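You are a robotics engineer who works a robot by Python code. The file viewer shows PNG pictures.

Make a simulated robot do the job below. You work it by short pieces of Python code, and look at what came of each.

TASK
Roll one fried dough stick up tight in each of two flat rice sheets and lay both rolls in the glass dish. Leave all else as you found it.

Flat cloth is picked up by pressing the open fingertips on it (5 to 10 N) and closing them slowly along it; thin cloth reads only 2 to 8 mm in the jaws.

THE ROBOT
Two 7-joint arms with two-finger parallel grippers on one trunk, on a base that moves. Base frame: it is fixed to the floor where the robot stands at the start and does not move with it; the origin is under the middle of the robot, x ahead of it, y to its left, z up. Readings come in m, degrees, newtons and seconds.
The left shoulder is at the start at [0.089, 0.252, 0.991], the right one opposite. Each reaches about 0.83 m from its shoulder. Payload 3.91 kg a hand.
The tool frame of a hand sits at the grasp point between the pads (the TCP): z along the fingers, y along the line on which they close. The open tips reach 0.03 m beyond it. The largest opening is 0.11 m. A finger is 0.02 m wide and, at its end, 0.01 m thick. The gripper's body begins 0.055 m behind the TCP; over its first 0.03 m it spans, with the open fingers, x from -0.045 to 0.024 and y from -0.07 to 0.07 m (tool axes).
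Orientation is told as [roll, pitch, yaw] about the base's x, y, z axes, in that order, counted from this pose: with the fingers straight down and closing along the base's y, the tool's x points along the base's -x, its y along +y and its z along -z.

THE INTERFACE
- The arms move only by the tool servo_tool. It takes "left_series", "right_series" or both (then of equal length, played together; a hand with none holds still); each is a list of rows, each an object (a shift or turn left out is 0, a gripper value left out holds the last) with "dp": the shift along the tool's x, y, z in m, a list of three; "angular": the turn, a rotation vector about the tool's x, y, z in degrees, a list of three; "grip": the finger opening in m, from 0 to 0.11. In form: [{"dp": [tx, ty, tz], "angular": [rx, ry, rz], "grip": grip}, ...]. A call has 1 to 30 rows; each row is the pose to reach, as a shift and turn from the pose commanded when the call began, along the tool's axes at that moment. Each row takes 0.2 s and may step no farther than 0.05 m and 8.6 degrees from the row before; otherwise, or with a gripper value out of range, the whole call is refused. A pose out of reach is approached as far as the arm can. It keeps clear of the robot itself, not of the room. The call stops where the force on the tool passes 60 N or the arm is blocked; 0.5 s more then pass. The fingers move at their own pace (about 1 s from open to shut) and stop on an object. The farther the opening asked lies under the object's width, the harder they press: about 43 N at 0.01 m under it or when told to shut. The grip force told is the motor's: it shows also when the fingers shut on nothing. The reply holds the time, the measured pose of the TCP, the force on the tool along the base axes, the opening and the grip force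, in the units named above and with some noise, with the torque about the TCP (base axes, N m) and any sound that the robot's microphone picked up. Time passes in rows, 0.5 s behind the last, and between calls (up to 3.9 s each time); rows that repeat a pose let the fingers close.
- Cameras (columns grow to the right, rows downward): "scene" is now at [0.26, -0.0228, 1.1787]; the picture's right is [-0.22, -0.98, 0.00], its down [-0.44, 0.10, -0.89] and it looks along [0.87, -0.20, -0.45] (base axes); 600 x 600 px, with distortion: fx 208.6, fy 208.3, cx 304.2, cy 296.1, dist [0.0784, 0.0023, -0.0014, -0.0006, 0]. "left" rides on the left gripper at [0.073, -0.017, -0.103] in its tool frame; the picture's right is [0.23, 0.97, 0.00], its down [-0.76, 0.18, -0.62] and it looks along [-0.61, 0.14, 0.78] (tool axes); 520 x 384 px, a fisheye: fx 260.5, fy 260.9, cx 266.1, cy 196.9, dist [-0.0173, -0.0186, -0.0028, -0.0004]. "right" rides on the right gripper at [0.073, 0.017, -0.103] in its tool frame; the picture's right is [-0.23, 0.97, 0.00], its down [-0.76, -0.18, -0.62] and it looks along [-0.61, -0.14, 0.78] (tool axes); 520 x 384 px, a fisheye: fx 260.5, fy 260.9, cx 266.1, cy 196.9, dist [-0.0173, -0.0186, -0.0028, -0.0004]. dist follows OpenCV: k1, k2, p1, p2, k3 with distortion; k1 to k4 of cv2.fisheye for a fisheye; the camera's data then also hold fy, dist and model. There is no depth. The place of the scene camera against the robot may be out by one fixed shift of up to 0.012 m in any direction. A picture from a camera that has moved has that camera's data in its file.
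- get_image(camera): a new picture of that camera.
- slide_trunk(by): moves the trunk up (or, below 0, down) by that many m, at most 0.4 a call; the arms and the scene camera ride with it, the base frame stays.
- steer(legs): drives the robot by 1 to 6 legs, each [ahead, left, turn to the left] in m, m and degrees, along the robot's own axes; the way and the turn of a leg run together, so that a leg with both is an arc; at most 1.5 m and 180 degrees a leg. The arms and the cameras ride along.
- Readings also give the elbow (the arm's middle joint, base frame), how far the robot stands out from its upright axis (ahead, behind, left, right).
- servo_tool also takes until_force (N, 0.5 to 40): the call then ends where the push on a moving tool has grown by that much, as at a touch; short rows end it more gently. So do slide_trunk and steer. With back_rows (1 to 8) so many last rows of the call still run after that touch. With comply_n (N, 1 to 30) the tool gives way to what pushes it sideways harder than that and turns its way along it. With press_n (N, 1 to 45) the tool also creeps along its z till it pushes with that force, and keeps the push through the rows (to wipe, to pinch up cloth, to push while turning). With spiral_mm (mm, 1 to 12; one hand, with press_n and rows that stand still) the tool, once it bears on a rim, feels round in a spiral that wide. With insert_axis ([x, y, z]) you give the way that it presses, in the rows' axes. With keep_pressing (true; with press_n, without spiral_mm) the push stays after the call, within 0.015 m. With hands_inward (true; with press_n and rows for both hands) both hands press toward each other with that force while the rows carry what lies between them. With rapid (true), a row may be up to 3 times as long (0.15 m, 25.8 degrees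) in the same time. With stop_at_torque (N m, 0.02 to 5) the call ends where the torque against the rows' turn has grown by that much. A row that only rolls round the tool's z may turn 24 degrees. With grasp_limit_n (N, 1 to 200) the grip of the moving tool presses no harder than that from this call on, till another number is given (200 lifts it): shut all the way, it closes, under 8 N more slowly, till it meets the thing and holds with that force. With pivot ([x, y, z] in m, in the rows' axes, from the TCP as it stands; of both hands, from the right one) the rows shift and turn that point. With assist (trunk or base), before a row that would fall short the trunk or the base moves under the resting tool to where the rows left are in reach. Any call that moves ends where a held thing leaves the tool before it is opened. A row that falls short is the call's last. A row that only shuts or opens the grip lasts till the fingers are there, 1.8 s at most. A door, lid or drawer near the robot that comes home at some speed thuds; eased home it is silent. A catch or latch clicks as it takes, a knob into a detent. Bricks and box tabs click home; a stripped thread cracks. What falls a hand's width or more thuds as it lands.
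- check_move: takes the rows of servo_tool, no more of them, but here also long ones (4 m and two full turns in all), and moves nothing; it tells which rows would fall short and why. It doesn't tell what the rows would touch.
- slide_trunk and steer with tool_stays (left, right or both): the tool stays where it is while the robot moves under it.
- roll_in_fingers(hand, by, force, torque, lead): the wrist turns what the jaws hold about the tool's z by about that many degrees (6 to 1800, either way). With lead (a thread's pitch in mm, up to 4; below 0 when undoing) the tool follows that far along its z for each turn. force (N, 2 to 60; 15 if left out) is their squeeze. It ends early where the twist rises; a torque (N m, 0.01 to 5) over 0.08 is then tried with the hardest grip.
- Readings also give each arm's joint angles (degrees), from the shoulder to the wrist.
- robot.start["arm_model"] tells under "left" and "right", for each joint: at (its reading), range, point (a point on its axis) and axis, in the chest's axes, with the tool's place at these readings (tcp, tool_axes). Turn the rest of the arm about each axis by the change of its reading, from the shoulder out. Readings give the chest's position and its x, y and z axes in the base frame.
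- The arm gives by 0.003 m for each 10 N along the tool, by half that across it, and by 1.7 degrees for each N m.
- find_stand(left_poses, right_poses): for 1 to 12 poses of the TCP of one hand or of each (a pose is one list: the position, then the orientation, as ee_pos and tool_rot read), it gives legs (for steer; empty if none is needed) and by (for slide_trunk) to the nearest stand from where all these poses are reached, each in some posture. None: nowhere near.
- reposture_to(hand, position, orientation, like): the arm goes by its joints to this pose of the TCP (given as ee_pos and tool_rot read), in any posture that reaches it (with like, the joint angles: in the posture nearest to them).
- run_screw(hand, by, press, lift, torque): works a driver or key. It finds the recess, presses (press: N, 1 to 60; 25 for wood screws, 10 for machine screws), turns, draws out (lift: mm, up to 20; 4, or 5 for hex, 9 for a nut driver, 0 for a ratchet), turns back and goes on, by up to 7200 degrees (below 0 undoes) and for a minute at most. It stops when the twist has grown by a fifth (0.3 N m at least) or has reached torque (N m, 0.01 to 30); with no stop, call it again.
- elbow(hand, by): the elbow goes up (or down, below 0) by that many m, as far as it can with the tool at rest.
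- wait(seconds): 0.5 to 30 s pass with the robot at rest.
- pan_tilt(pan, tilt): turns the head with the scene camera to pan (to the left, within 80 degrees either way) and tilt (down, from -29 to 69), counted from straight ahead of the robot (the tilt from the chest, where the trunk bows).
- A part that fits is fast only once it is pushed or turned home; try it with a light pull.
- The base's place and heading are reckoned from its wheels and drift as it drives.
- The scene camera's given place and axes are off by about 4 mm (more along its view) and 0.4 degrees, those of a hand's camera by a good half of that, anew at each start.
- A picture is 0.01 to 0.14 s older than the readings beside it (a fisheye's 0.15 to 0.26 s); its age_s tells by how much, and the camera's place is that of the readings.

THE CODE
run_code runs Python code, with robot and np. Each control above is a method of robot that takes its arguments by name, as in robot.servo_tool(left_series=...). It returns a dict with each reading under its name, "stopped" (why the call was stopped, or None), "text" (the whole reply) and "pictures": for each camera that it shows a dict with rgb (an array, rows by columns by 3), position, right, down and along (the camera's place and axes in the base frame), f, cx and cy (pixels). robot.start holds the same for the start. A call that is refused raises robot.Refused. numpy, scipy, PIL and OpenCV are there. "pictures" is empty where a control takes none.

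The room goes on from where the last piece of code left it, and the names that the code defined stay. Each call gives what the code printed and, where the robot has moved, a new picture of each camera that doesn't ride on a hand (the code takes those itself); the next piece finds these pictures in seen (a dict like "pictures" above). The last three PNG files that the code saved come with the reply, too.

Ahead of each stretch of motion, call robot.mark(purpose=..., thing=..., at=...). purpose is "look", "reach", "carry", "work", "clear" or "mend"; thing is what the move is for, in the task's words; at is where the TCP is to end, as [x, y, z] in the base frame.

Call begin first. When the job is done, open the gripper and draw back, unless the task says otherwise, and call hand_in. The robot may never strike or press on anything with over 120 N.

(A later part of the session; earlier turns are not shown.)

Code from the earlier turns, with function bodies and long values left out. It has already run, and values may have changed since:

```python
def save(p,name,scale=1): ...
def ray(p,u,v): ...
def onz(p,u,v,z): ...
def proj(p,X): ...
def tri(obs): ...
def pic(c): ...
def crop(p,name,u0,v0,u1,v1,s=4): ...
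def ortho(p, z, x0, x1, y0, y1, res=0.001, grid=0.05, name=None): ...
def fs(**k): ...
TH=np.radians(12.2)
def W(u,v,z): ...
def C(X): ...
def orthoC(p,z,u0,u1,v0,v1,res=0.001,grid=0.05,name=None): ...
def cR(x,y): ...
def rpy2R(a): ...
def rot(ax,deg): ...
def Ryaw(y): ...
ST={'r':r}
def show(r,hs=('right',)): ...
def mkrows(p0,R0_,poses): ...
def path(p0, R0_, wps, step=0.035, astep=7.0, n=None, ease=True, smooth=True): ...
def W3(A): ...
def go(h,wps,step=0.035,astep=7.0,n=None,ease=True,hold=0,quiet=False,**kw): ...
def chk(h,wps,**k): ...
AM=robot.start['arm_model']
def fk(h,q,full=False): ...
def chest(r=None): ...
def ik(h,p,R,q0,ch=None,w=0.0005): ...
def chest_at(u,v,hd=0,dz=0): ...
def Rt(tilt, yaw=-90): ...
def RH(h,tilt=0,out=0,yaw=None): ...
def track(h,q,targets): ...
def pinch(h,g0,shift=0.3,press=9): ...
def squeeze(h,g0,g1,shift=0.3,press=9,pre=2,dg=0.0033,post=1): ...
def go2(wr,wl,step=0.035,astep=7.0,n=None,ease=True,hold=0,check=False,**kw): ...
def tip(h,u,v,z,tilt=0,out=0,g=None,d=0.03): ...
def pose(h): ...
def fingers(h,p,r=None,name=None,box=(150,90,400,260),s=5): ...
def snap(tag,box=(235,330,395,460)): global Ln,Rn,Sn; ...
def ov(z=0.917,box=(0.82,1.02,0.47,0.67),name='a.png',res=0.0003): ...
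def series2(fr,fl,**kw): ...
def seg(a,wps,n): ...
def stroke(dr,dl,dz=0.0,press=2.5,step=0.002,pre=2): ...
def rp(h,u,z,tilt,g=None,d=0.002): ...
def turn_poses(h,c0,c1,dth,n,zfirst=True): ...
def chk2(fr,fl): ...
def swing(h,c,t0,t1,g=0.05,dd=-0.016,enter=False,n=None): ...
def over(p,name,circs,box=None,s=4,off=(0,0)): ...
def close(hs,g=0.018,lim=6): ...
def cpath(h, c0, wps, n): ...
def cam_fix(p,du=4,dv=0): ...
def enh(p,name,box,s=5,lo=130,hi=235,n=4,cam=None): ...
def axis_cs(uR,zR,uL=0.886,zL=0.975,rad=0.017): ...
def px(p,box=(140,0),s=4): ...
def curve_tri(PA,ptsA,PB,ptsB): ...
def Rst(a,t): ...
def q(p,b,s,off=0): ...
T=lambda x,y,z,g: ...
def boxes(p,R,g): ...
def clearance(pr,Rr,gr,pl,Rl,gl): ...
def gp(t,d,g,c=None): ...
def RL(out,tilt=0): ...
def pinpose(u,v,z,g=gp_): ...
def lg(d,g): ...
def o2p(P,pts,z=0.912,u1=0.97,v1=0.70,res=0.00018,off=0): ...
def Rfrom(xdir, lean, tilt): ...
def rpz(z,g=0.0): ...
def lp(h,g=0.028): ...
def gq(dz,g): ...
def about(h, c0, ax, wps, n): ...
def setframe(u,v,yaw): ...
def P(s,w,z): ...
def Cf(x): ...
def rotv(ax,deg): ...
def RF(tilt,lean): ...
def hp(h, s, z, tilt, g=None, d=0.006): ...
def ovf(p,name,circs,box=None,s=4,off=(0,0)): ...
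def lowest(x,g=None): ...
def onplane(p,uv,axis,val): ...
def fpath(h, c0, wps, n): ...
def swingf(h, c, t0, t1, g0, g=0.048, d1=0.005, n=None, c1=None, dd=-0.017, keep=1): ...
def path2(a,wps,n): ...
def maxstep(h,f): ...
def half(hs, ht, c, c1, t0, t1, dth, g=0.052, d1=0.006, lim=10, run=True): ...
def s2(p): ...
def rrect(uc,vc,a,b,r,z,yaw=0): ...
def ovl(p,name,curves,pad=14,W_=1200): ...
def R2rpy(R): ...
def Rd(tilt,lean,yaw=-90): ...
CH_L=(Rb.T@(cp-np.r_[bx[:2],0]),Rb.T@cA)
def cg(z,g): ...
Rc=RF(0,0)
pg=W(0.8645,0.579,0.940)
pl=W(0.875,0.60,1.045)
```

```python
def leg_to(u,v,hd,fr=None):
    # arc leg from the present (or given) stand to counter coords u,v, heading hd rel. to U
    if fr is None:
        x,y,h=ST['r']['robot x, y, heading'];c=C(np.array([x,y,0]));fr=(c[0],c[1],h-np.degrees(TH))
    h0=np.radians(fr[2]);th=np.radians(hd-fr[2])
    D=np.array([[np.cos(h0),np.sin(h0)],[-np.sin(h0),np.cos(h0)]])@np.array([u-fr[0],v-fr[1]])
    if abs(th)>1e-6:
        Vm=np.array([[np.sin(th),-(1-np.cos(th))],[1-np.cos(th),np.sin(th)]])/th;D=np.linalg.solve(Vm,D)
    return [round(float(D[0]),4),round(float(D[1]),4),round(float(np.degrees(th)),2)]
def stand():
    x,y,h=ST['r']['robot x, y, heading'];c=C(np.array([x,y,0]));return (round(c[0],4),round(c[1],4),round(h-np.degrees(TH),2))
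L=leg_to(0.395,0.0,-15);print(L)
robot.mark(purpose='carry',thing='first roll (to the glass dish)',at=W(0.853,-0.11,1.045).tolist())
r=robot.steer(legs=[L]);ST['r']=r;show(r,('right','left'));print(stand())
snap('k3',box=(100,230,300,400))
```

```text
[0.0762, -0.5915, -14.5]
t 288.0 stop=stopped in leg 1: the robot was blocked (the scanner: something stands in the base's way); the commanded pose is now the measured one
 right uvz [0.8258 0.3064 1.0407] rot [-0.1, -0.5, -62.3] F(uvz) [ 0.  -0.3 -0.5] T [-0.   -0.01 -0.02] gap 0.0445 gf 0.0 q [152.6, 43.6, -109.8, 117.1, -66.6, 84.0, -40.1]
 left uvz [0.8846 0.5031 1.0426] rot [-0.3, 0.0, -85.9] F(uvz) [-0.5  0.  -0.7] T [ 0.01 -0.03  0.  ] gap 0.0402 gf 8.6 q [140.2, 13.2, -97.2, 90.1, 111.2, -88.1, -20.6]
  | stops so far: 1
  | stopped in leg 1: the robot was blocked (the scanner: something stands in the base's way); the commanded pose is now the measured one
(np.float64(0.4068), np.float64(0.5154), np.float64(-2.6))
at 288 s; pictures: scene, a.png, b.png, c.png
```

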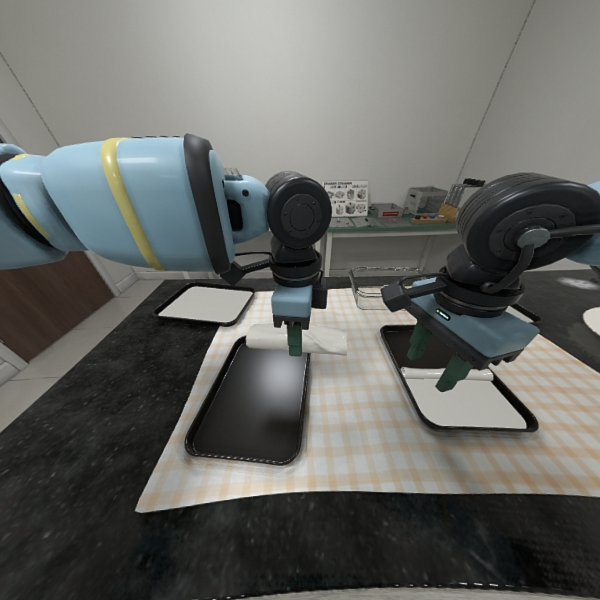

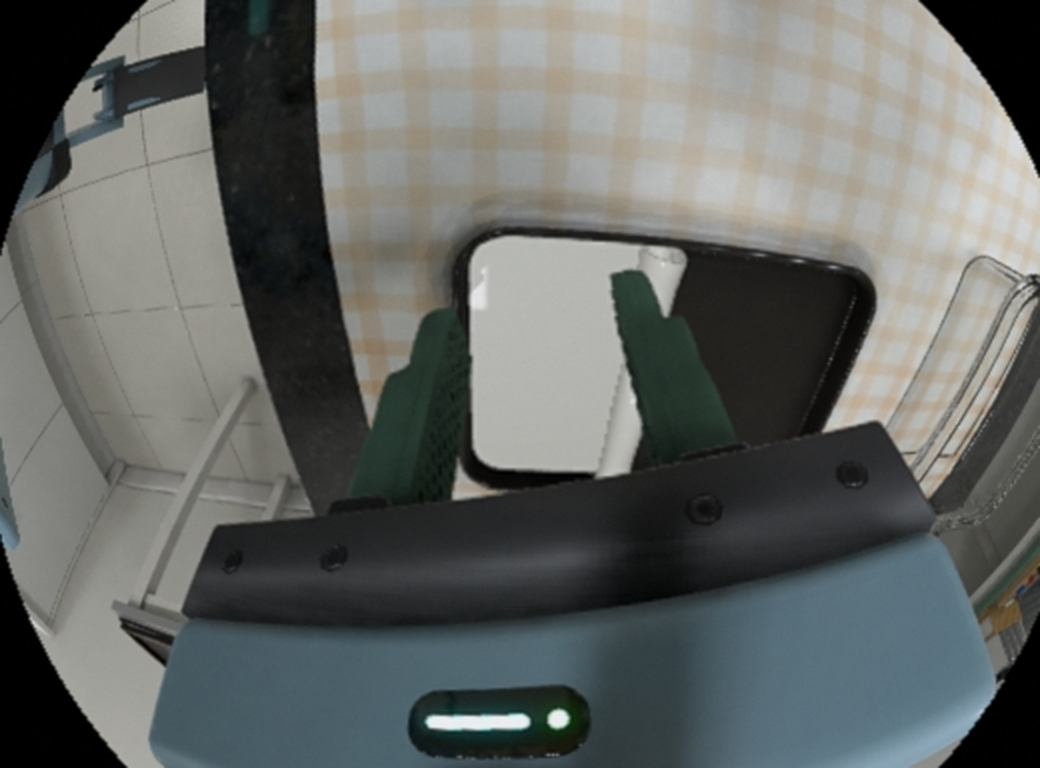

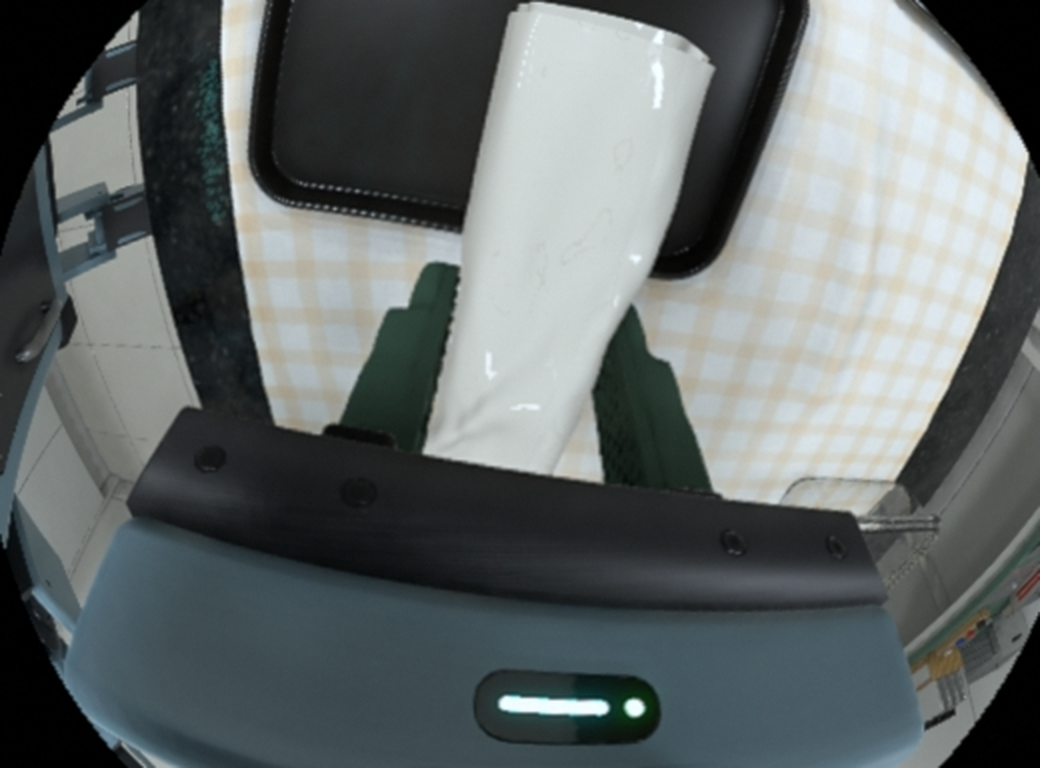

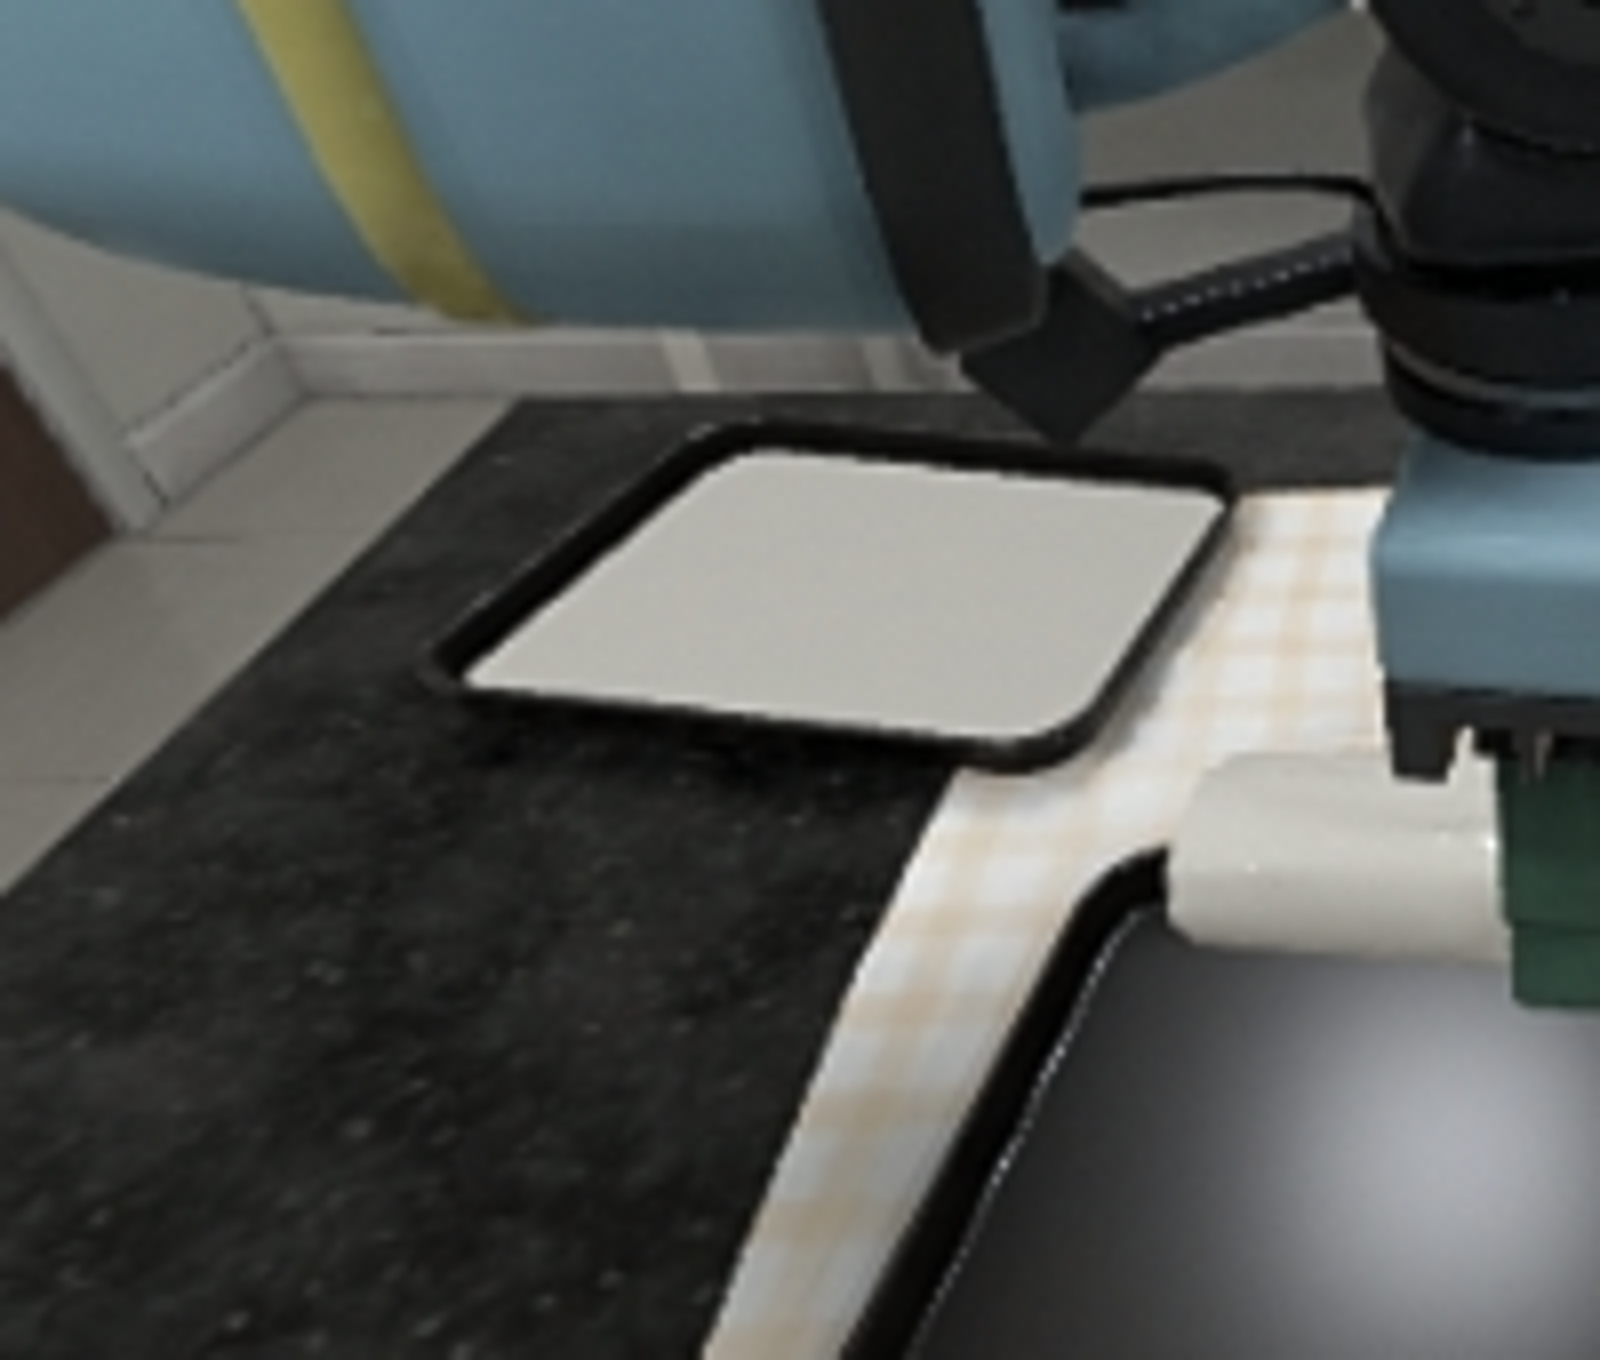

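```python
S0=robot.start['pictures']
print(S0.keys())
save(S0['scene'],'a.png',2)
seen_st=set()
def scan(o,name,dep=0):
    if isinstance(o,dict):
        if 'robot x, y, heading' in o:
            x,y,h=o['robot x, y, heading'];c=C(np.array([x,y,0]));k=(round(c[0],2),round(c[1],2),round(h-12.2))
            if k not in seen_st: seen_st.add(k);print(name,o['time'],k,o['stands out'],o['stopped'] if 'stopped' in o else '')
        elif dep<3:
            for kk,v in list(o.items()): scan(v,name+'.'+str(kk),dep+1)
    elif isinstance(o,(list,tuple)) and dep<3 and len(o)<50:
        for i,v in enumerate(o): scan(v,name+'[%d]'%i,dep+1)
for k,v in list(globals().items()):
    if not k.startswith('__'): scan(v,k)
print(ST['r']['text'][-900:])
for h in ('left','right'):
    if h in S0: save(S0[h],{'left':'b.png','right':'c.png'}[h],2)
```

```text
dict_keys(['scene', 'right', 'left'])
r 288.0 (np.float64(0.41), np.float64(0.52), -3) [0.541, 0.298, 0.362, 0.534] stopped in leg 1: the robot was blocked (the scanner: something stands in the base's way); the commanded pose is now the measured one
PIC.30[3] 107.6 (np.float64(0.4), np.float64(0.59), 0) [0.517, 0.3, 0.42, 0.486] None
03, 0.0]
left_finger_gap: 0.0402
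left_grip_force: 8.6
left_joint angles: [140.2, 13.2, -97.2, 90.1, 111.2, -88.1, -20.6]
left_elbow: [0.6065, 0.9478, 1.2319]
right_ee_pos: [0.7424, 0.474, 1.0407]
right_tool_rot: [-0.1, -0.5, -62.3]
right_wrist_force: [0.1, -0.3, -0.5]
right_ft_torque: [0.0, -0.01, -0.02]
right_finger_gap: 0.0445
right_grip_force: 0.0
right_joint angles: [152.6, 43.6, -109.8, 117.1, -66.6, 84.0, -40.1]
right_elbow: [0.6505, 0.1802, 1.2556]
trunk travel left (down, up): [-0.38, 0.135]
robot x, y, heading: [0.2887, 0.5897, 9.6]
stands out: [0.541, 0.298, 0.362, 0.534]
chest position: [0.3353, 0.5956, 1.1253]
chest axes: [[0.8654, 0.1486, -0.4785], [-0.1691, 0.9856, 0.0001], [0.4717, 0.0809, 0.8781]]
head pan, tilt: [0.1, 35.1]
stops so far: 1
stopped in leg 1: the robot was blocked (the scanner: something stands in the base's way); the commanded pose is now the measured one
at 288 s; pictures: a.png, b.png, c.png
```

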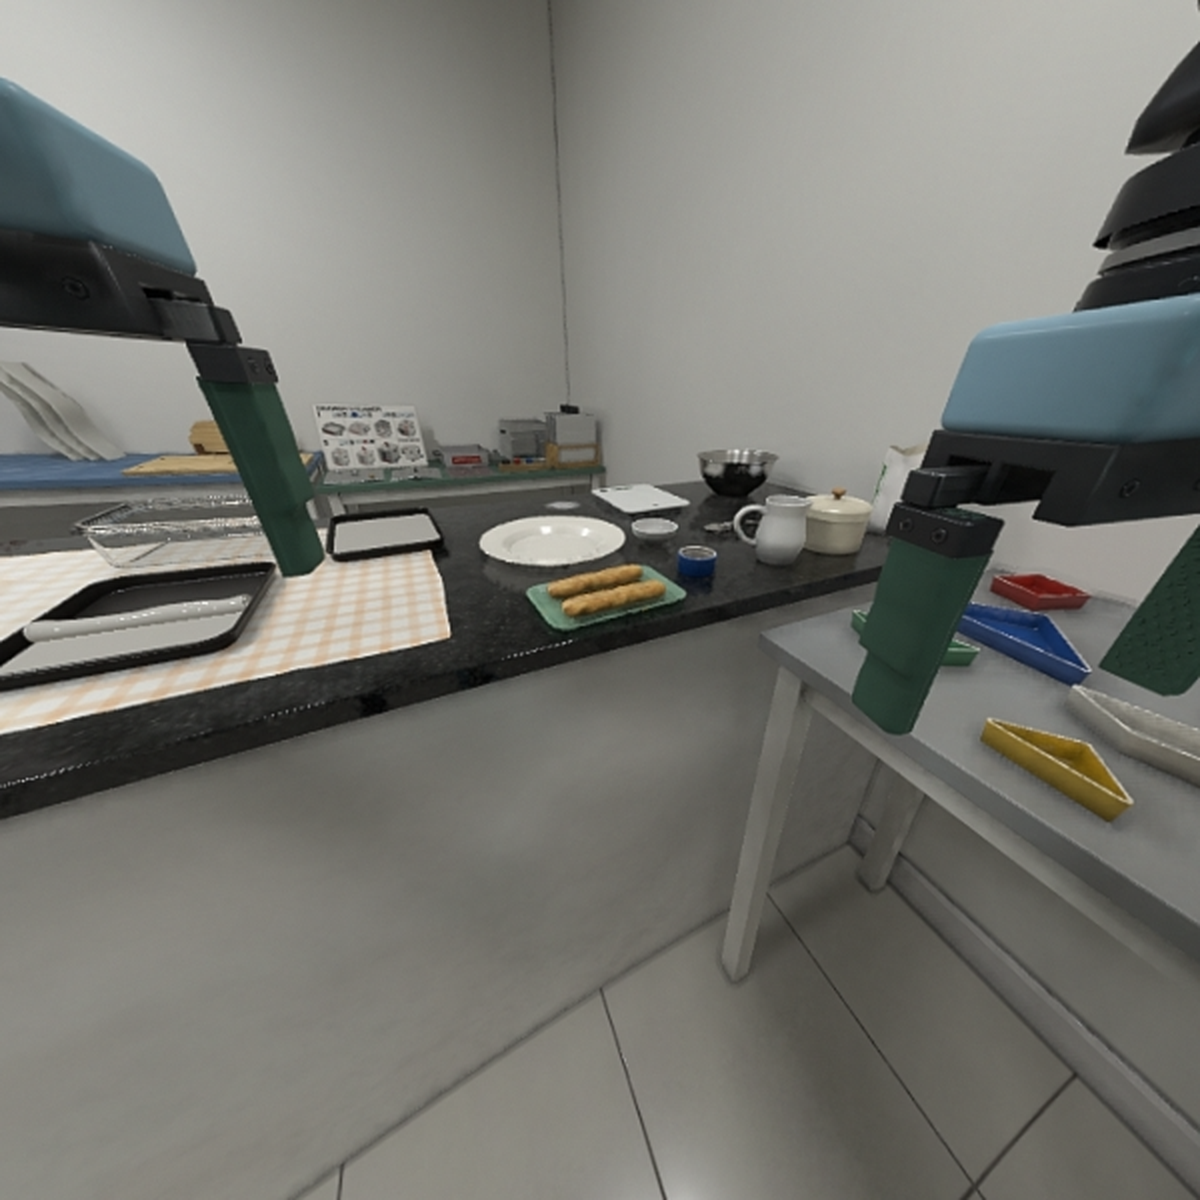

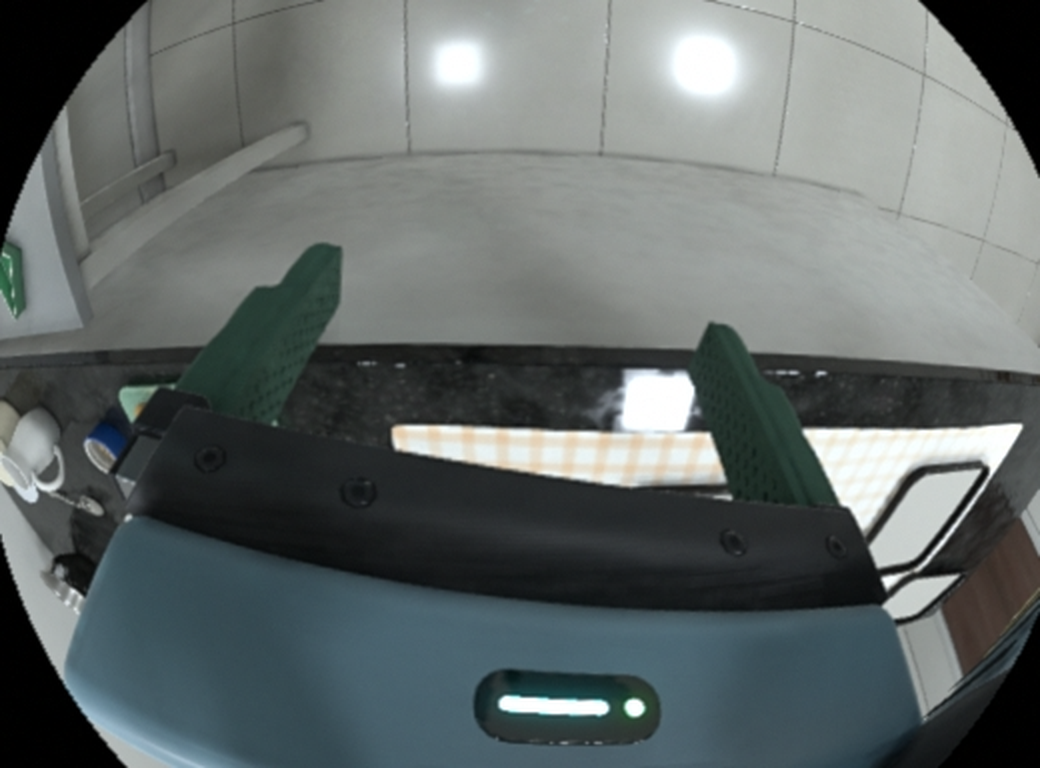

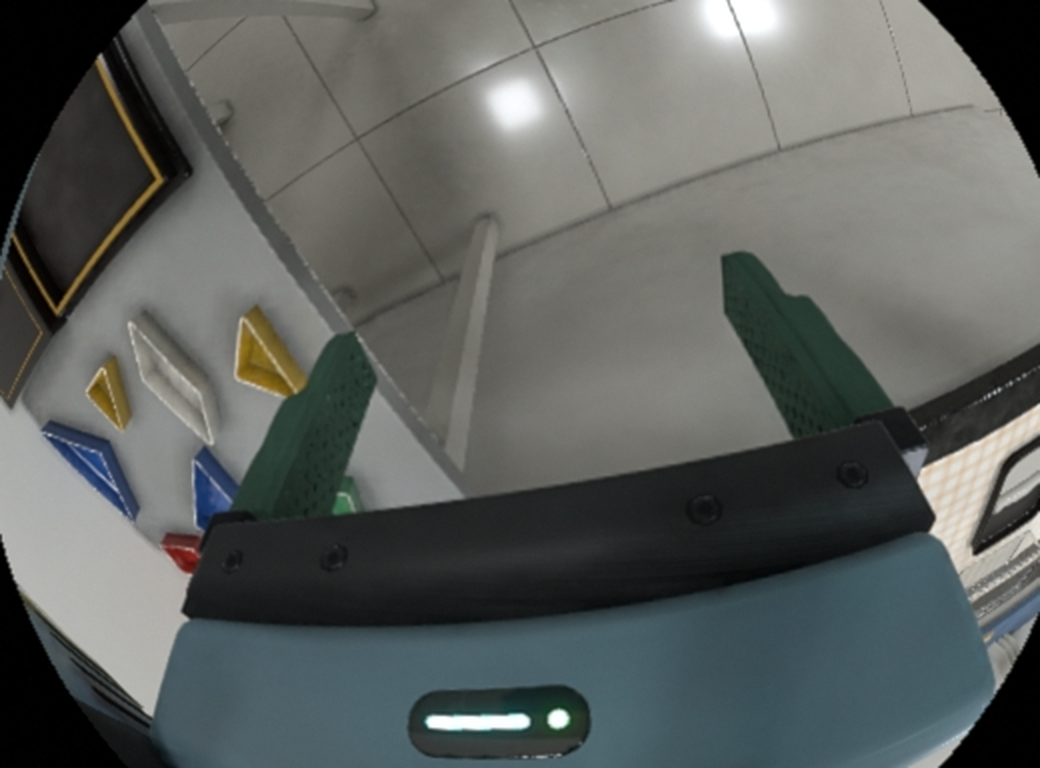

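```python
for uv in [(170,583),(301,494),(360,455),(425,422)]: print('scene',C(onz(S0['scene'],*uv,0.0)))
for uv in [(204,77),(301,78),(388,88),(430,96)]: print('left',C(onz(S0['left'],*uv,0.0)))
for uv in [(305,104),(390,75),(455,57),(485,52)]: print('right',C(onz(S0['right'],*uv,0.0)))
print('side table leg',C(onz(S0['scene'],368,488,0.0)))
print(CH_L)
print(AM['left'])
```

```text
scene [0.6727 0.2033 0.    ]
scene [ 0.6692 -0.2582  0.    ]
scene [ 0.676  -0.5775 -0.    ]
scene [ 0.6607 -1.011   0.    ]
left [ 0.6719 -0.2662  0.    ]
left [0.6774 0.1929 0.    ]
left [0.6772 0.6478 0.    ]
left [0.6728 0.9264 0.    ]
right [ 0.6747 -0.2611  0.    ]
right [0.6802 0.1937 0.    ]
right [0.6767 0.6394 0.    ]
right [0.6804 0.9241 0.    ]
side table leg [ 0.5671 -0.5304  0.    ]
(array([0.04717699, 0.00146351, 1.1245    ]), array([[ 8.77987882e-01,  9.04791608e-04,  4.78767107e-01],
       [-7.60590954e-04,  9.99993576e-01, -3.96117006e-04],
       [-4.78700000e-01,  0.00000000e+00,  8.78000000e-01]]))
{'at': [160.09, 25.91, -80.62, 84.01, 120.5, -115.17, 67.78], 'range': [[-66.0, 170.0], [-23.0, 147.0], [-147.0, 147.0], [2.0, 144.0], [-164.0, 164.0], [-115.0, 115.0], [-172.0, 172.0]], 'point': [[0.02, 0.182, 0.0], [0.02, 0.252, 0.0], [0.0506, 0.2956, 0.0844], [0.1218, 0.3708, 0.2953], [0.1334, 0.3043, 0.3728], [0.1388, 0.1294, 0.487], [0.1713, 0.1294, 0.4426]], 'axis': [[0.0, -1.0, 0.0], [-0.9402, 0.0, 0.3406], [-0.3064, -0.4369, -0.8457], [0.9519, -0.1467, -0.2691], [-0.0255, 0.8371, -0.5465], [-0.7463, -0.3797, -0.5467], [-0.5911, 0.0005, 0.8066]], 'slides': [False, False, False, False, False, False, False], 'tcp': [0.2511, 0.1293, 0.3337], 'tool_axes': [[-0.8066, -0.0015, -0.5911], [-0.0009, 1.0, -0.0013], [0.5911, -0.0005, -0.8066]]}
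at 288 s; pictures: none, as the robot has not moved
```

```python
for h in ('right','left'):
    p=S0[h];print(h,p['position'])
    for x in range(100,480,40):
        print('  ',x,[np.round(onz(p,x,1,z)[:2],3).tolist() for z in (0.0,0.2,0.35)])
q0=np.array(ST['r']['left_joint angles'])
for (su,sv,hd) in [(0.40,-0.03,0),(0.40,0.05,0),(0.40,0.12,0),(0.39,0.0,-8),(0.385,0.0,-15)]:
    out=[]
    for t in (-10,-15,-20,-25,-30):
        R_=Rd(t,0);p_=W(1.148,0.221,0.928)+R_[:,2]*(0.014-0.03)
        q,e,ea=ik('left',p_,R_,q0,ch=chest_at(su,sv,hd));out.append('%d: e%.4f q4 %.0f'%(t,e,q[3]))
    print((su,sv,hd),out)
```

```text
right [ 0.299  -0.2034  1.1832]
   100 [[-0.155, -0.93], [-0.078, -0.807], [-0.02, -0.715]]
   140 [[-0.02, -0.718], [0.034, -0.631], [0.074, -0.566]]
   180 [[0.073, -0.536], [0.111, -0.48], [0.14, -0.437]]
   220 [[0.14, -0.368], [0.167, -0.34], [0.187, -0.319]]
   260 [[0.189, -0.204], [0.207, -0.204], [0.221, -0.204]]
   300 [[0.222, -0.039], [0.235, -0.067], [0.245, -0.087]]
   340 [[0.241, 0.137], [0.251, 0.079], [0.258, 0.036]]
   380 [[0.244, 0.332], [0.253, 0.242], [0.26, 0.174]]
   420 [[0.226, 0.565], [0.239, 0.435], [0.248, 0.338]]
   460 [[0.172, 0.87], [0.194, 0.688], [0.21, 0.552]]
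left [0.4008 0.112  1.2271]
   100 [[0.313, -0.772], [0.327, -0.628], [0.338, -0.52]]
   140 [[0.341, -0.513], [0.35, -0.411], [0.358, -0.335]]
   180 [[0.343, -0.301], [0.353, -0.234], [0.36, -0.183]]
   220 [[0.328, -0.114], [0.34, -0.077], [0.349, -0.049]]
   260 [[0.298, 0.06], [0.315, 0.069], [0.327, 0.075]]
   300 [[0.253, 0.229], [0.277, 0.21], [0.295, 0.196]]
   340 [[0.19, 0.401], [0.224, 0.354], [0.25, 0.319]]
   380 [[0.103, 0.585], [0.151, 0.508], [0.188, 0.45]]
   420 [[-0.021, 0.793], [0.048, 0.682], [0.099, 0.598]]
   460 [[-0.212, 1.051], [-0.112, 0.898], [-0.037, 0.783]]
(0.4, -0.03, 0) ['-10: e0.0025 q4 11', '-15: e0.0000 q4 34', '-20: e0.0000 q4 46', '-25: e0.0000 q4 55', '-30: e0.0000 q4 62']
(0.4, 0.05, 0) ['-10: e0.0051 q4 11', '-15: e0.0000 q4 29', '-20: e0.0000 q4 43', '-25: e0.0000 q4 52', '-30: e0.0000 q4 60']
(0.4, 0.12, 0) ['-10: e0.0117 q4 11', '-15: e0.0025 q4 11', '-20: e0.0000 q4 33', '-25: e0.0000 q4 45', '-30: e0.0000 q4 54']
(0.39, 0.0, -8) ['-10: e0.0000 q4 39', '-15: e0.0000 q4 50', '-20: e0.0000 q4 58', '-25: e0.0000 q4 65', '-30: e0.0000 q4 71']
(0.385, 0.0, -15) ['-10: e0.0000 q4 53', '-15: e0.0000 q4 61', '-20: e0.0000 q4 68', '-25: e0.0000 q4 74', '-30: e0.0000 q4 79']
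at 288 s; pictures: none, as the robot has not moved
```

```python
L=leg_to(0.392,0.0,stand()[2]);print(L)
robot.mark(purpose='carry',thing='first roll (to the glass dish)',at=W(0.87,-0.012,1.043).tolist())
r=robot.steer(legs=[L]);ST['r']=r;show(r,('right','left'));print(stand())
snap('k4',box=(130,230,330,400))
```

```text
[0.0086, -0.5155, -0.0]
t 306.2 stop=None
 right uvz [ 0.8095 -0.2206  1.0406] rot [-0.1, -0.5, -62.8] F(uvz) [-0.7 -0.8  0. ] T [-0.05 -0.03  0.01] gap 0.0445 gf 0.1 q [152.6, 43.6, -109.8, 117.1, -66.6, 84.0, -40.1]
 left uvz [ 0.8712 -0.0255  1.0445] rot [-0.2, 0.1, -86.4] F(uvz) [ 0.2  1.2 -1.3] T [-0.   -0.02  0.  ] gap 0.0402 gf 9.3 q [140.2, 13.2, -97.3, 90.1, 111.2, -88.1, -20.6]
  | stops so far: 1
(np.float64(0.3875), np.float64(-0.0085), np.float64(-2.8))
at 306 s; pictures: scene, a.png, b.png, c.png
```

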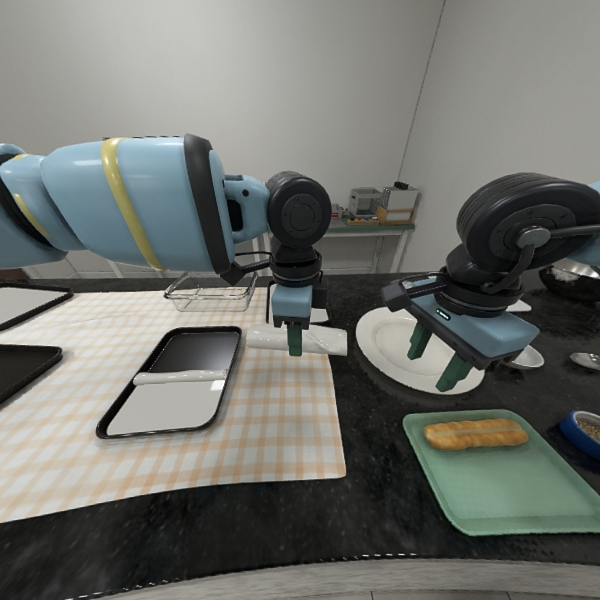

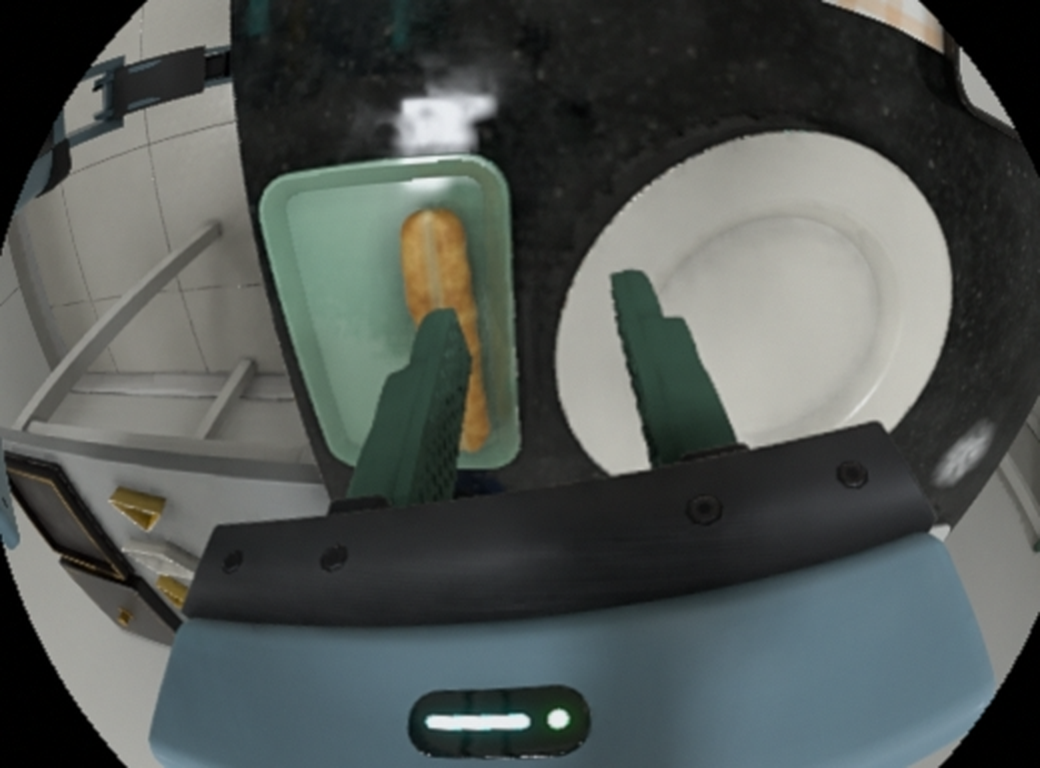

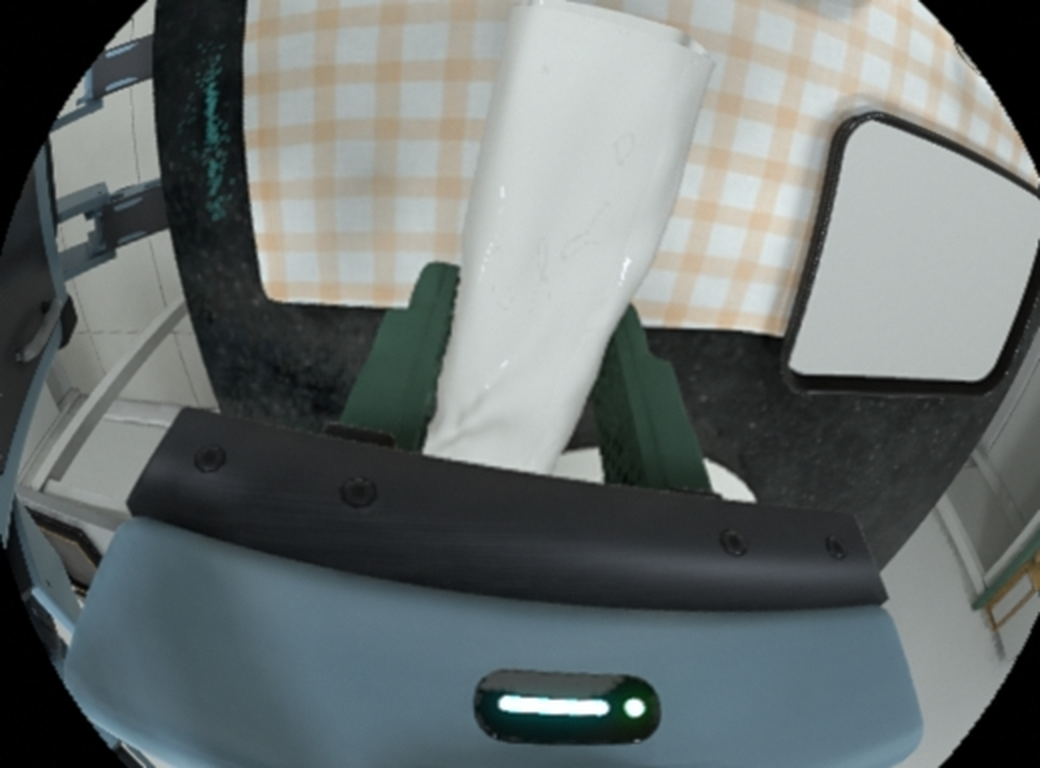

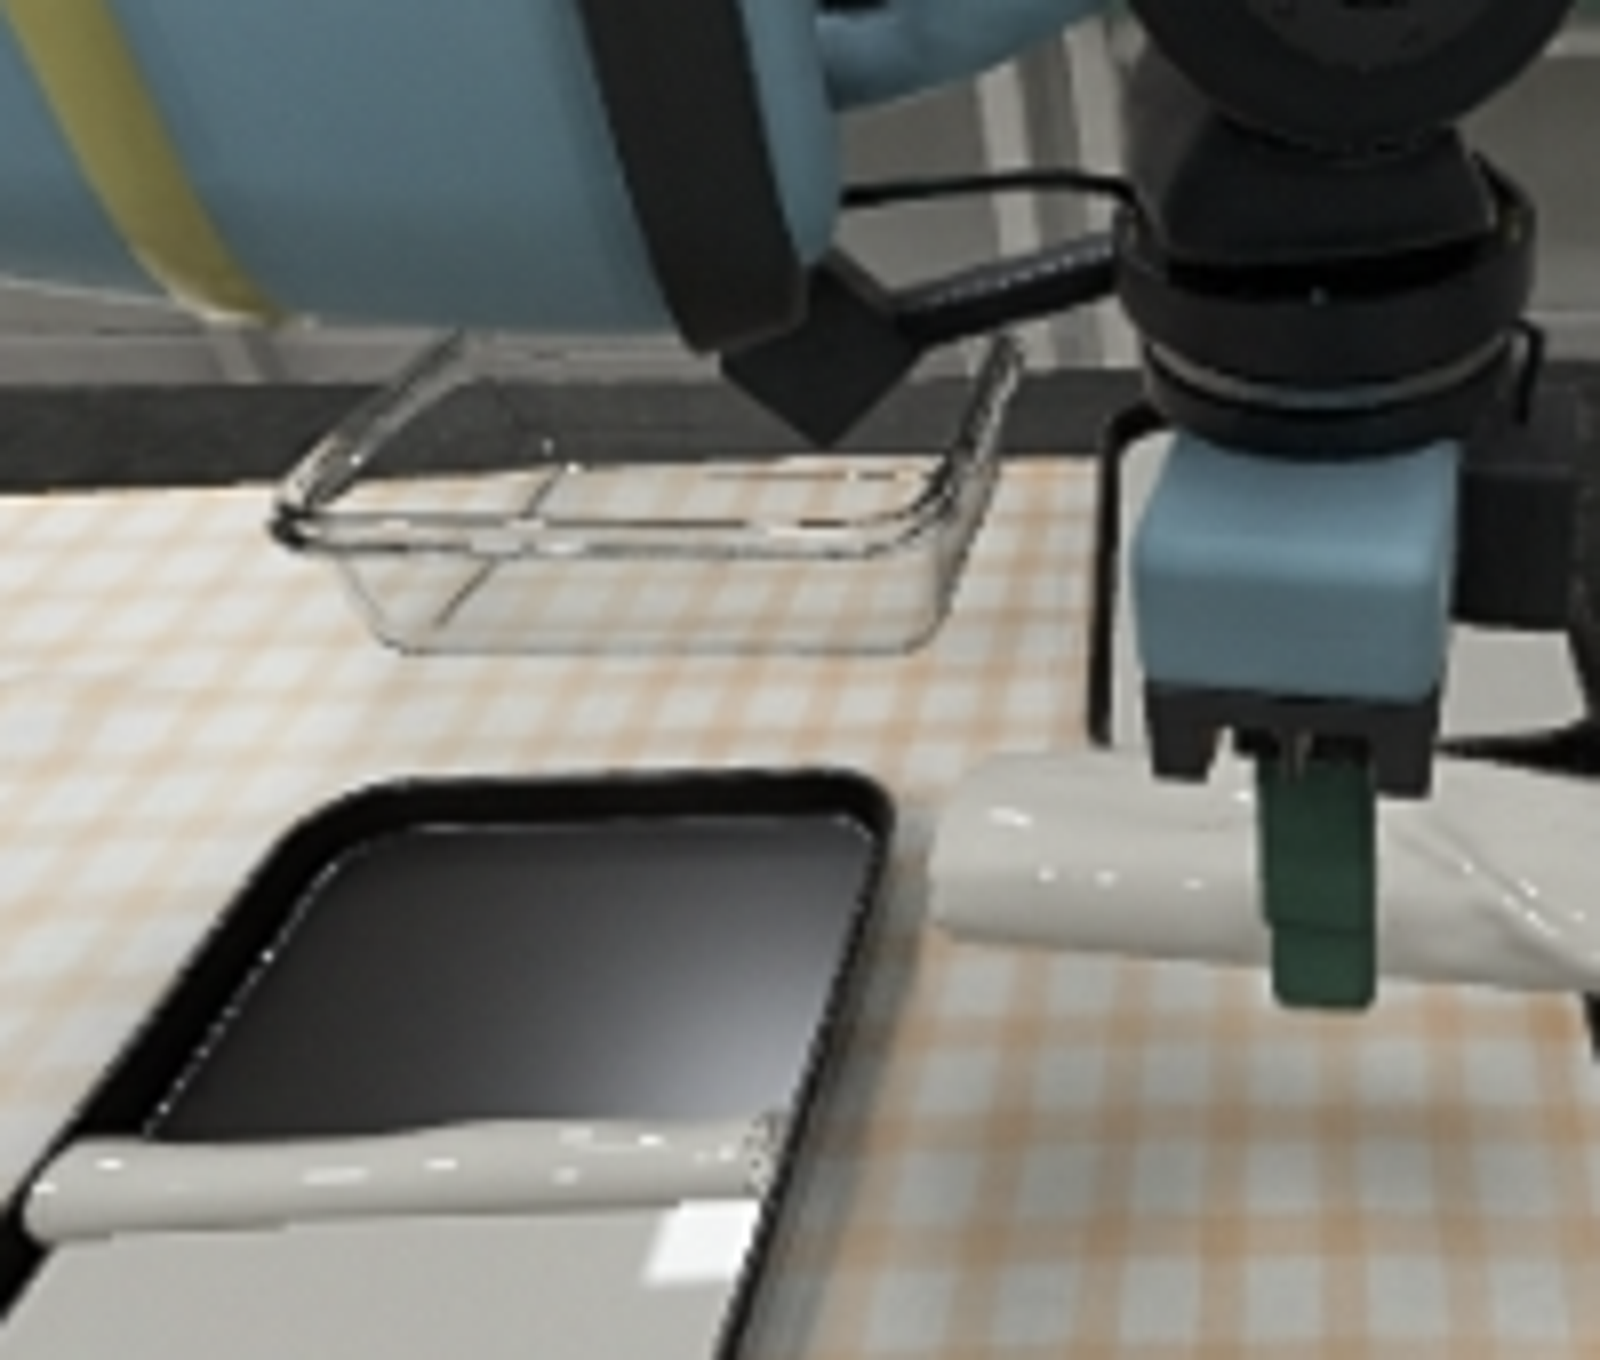

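```python
orthoC(Sn,0.918,0.66,0.86,-0.42,-0.17,res=0.00025,grid=0.02,name='a.png')
orthoC(Rn,0.918,0.66,0.86,-0.42,-0.17,res=0.00025,grid=0.02,name='b.png')
orthoC(Sn,0.903,1.03,1.33,0.05,0.40,res=0.00035,grid=0.02,name='c.png')
```

```text
at 306 s; pictures: a.png, b.png, c.png
```

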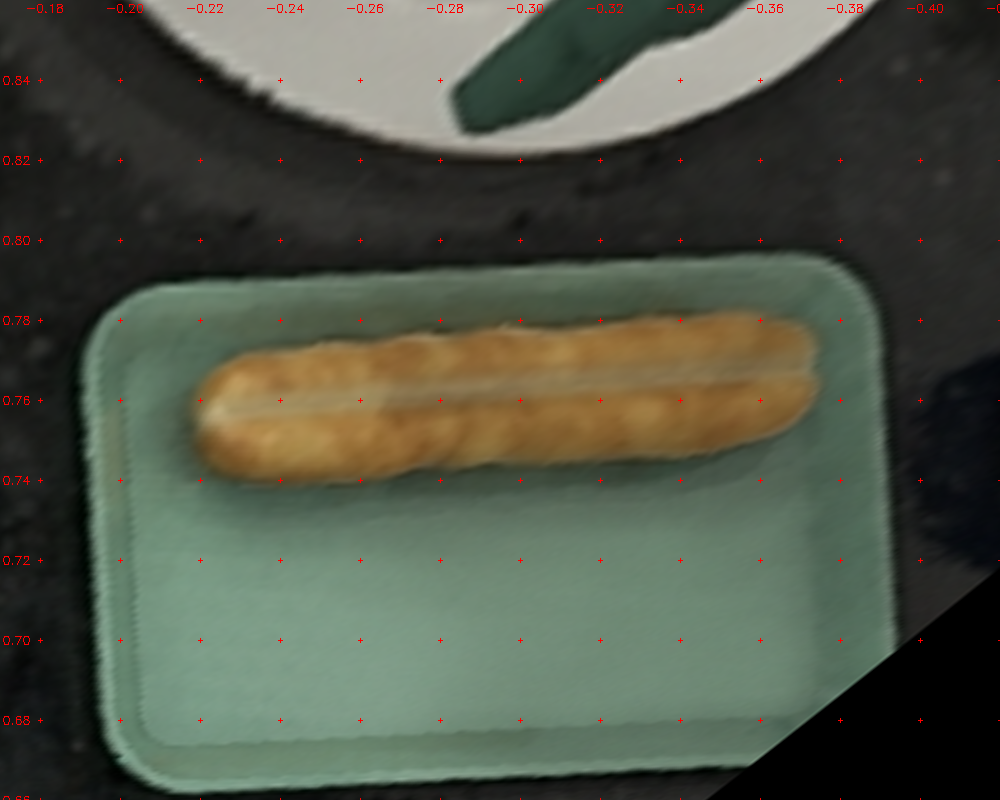

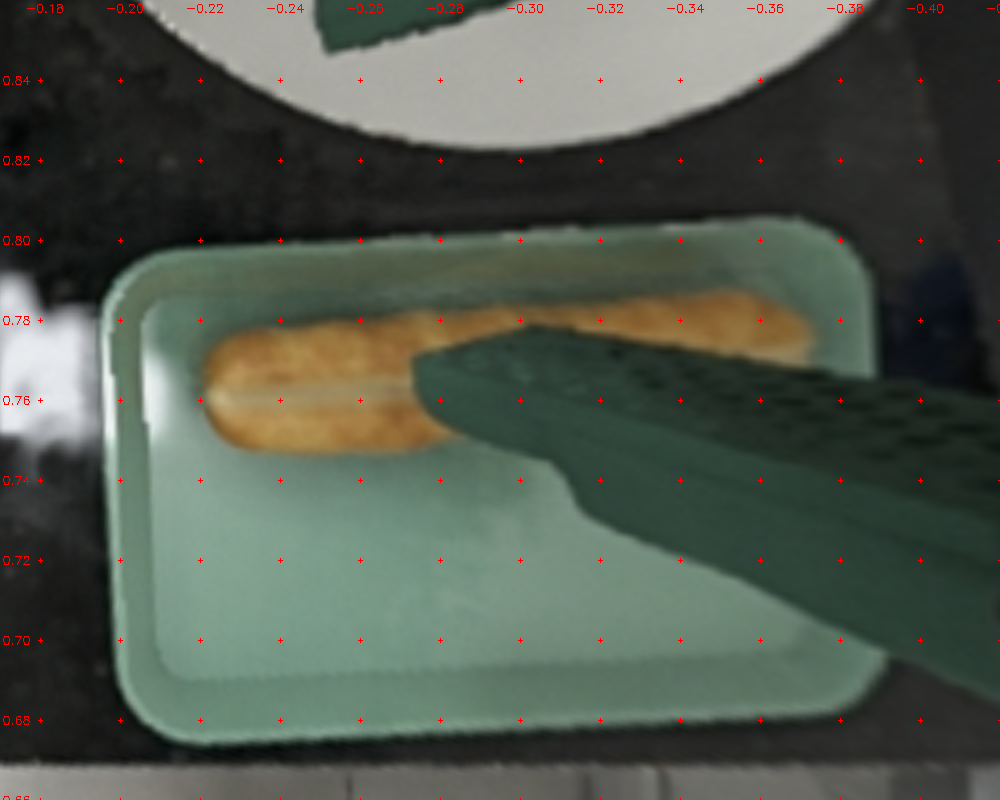

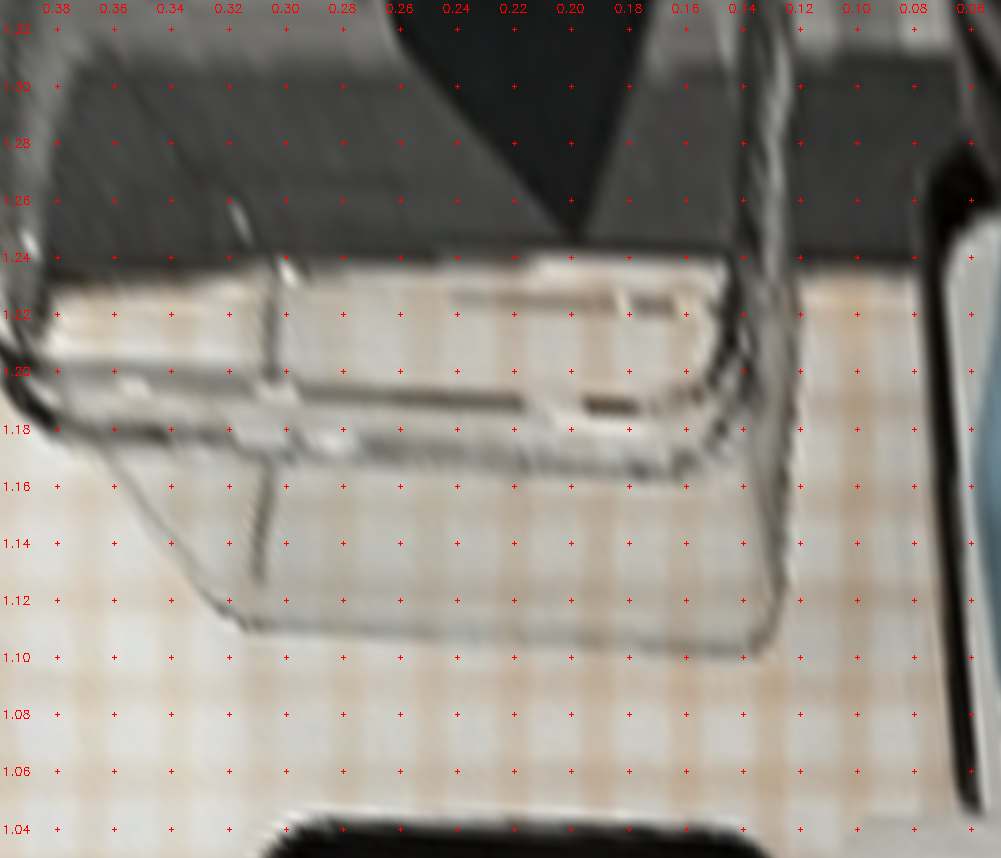

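```python
q0=np.array(ST['r']['left_joint angles'])
for ua in (1.145,1.15,1.155):
    out=[]
    for t in (-10,-12,-14,-16,-18):
        R_=Rd(t,0);p_=W(ua,0.222,0.929)+R_[:,2]*(0.013-0.03)
        q,e,ea=ik('left',p_,R_,q0);out.append('%d: e%.4f q4 %.0f'%(t,e,q[3]))
    print(ua,out)
ovl(Sn,'a.png',[(rrect(1.172,0.222,0.064,0.098,0.015,0.902,-3.5),(255,0,0)),(rrect(1.172,0.222,0.0875,0.114,0.025,0.962,-3.5),(0,0,255))])
```

```text
1.145 ['-10: e0.0000 q4 21', '-12: e0.0000 q4 31', '-14: e0.0000 q4 37', '-16: e0.0000 q4 42', '-18: e0.0000 q4 46']
1.15 ['-10: e0.0013 q4 11', '-12: e0.0000 q4 25', '-14: e0.0000 q4 33', '-16: e0.0000 q4 39', '-18: e0.0000 q4 43']
1.155 ['-10: e0.0039 q4 11', '-12: e0.0002 q4 11', '-14: e0.0000 q4 27', '-16: e0.0000 q4 35', '-18: e0.0000 q4 40']
at 306 s; pictures: a.png
```

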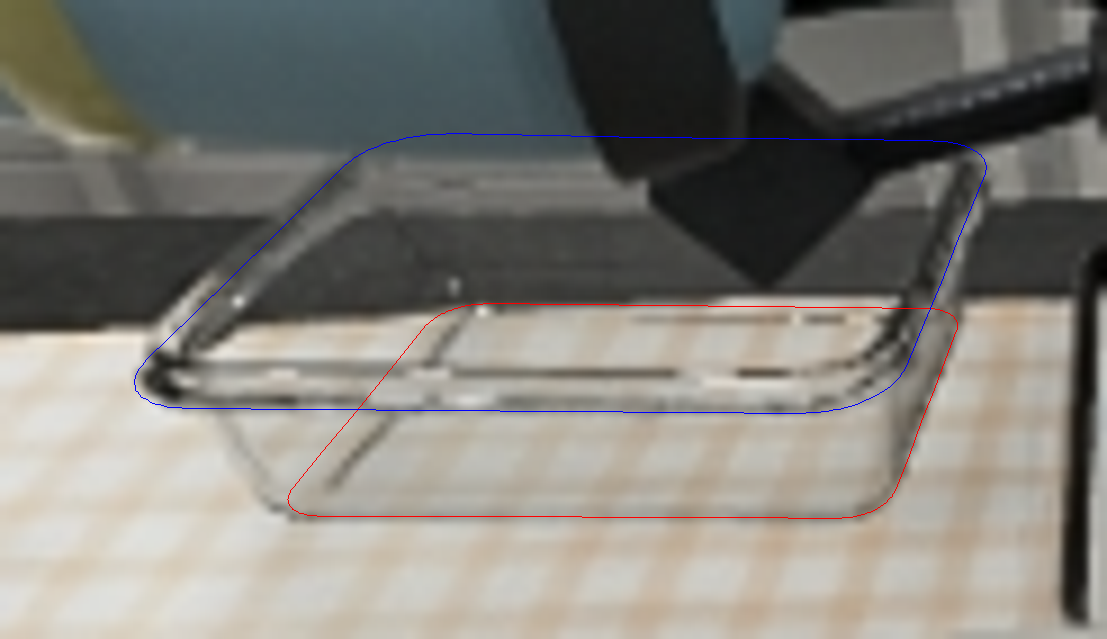

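```python
def dishpose(u,v,z,t,d=0.013,g=None):
    R_=Rd(t,0);return (W(u,v,z)+R_[:,2]*(d-0.03),R_,g)
Rs2=Ryaw(-86)
wl=[dishpose(1.04,0.15,1.03,-9),dishpose(1.153,0.222,0.997,-16)]
wr=[(W(0.7645,-0.297,1.0),Rs2,0.043)]
go2(wr,wl,check=True)
robot.mark(purpose='carry',thing='first roll (to the glass dish)',at=wl[-1][0].tolist())
r=go2(wr,wl,step=0.03)
snap('k5',box=(130,200,330,370))
```

```text
every row is in reach
t 309.7 stop=None
 right uvz [ 0.7644 -0.2965  1.0003] rot [-0.1, -0.1, -73.5] F(uvz) [-0.   0.3 -0.4] T [0.   0.02 0.01] gap 0.0434 gf 0.0 q [149.4, 61.5, -110.7, 129.0, -74.6, 86.6, -32.8]
 left uvz [1.1483 0.2202 1.0134] rot [15.7, -0.1, -81.6] F(uvz) [ 0.5 -0.3 -1.3] T [0.01 0.02 0.03] gap 0.0399 gf 8.3 q [128.1, 16.8, -98.8, 31.9, 96.2, -79.3, -76.0]
  | left joints allow a turn about the tool's z of: [90.0, -250.0]
  | right joints allow a turn about the tool's z of: [210.0, -140.0]
  | stops so far: 1
at 310 s; pictures: scene, a.png, b.png, c.png
```

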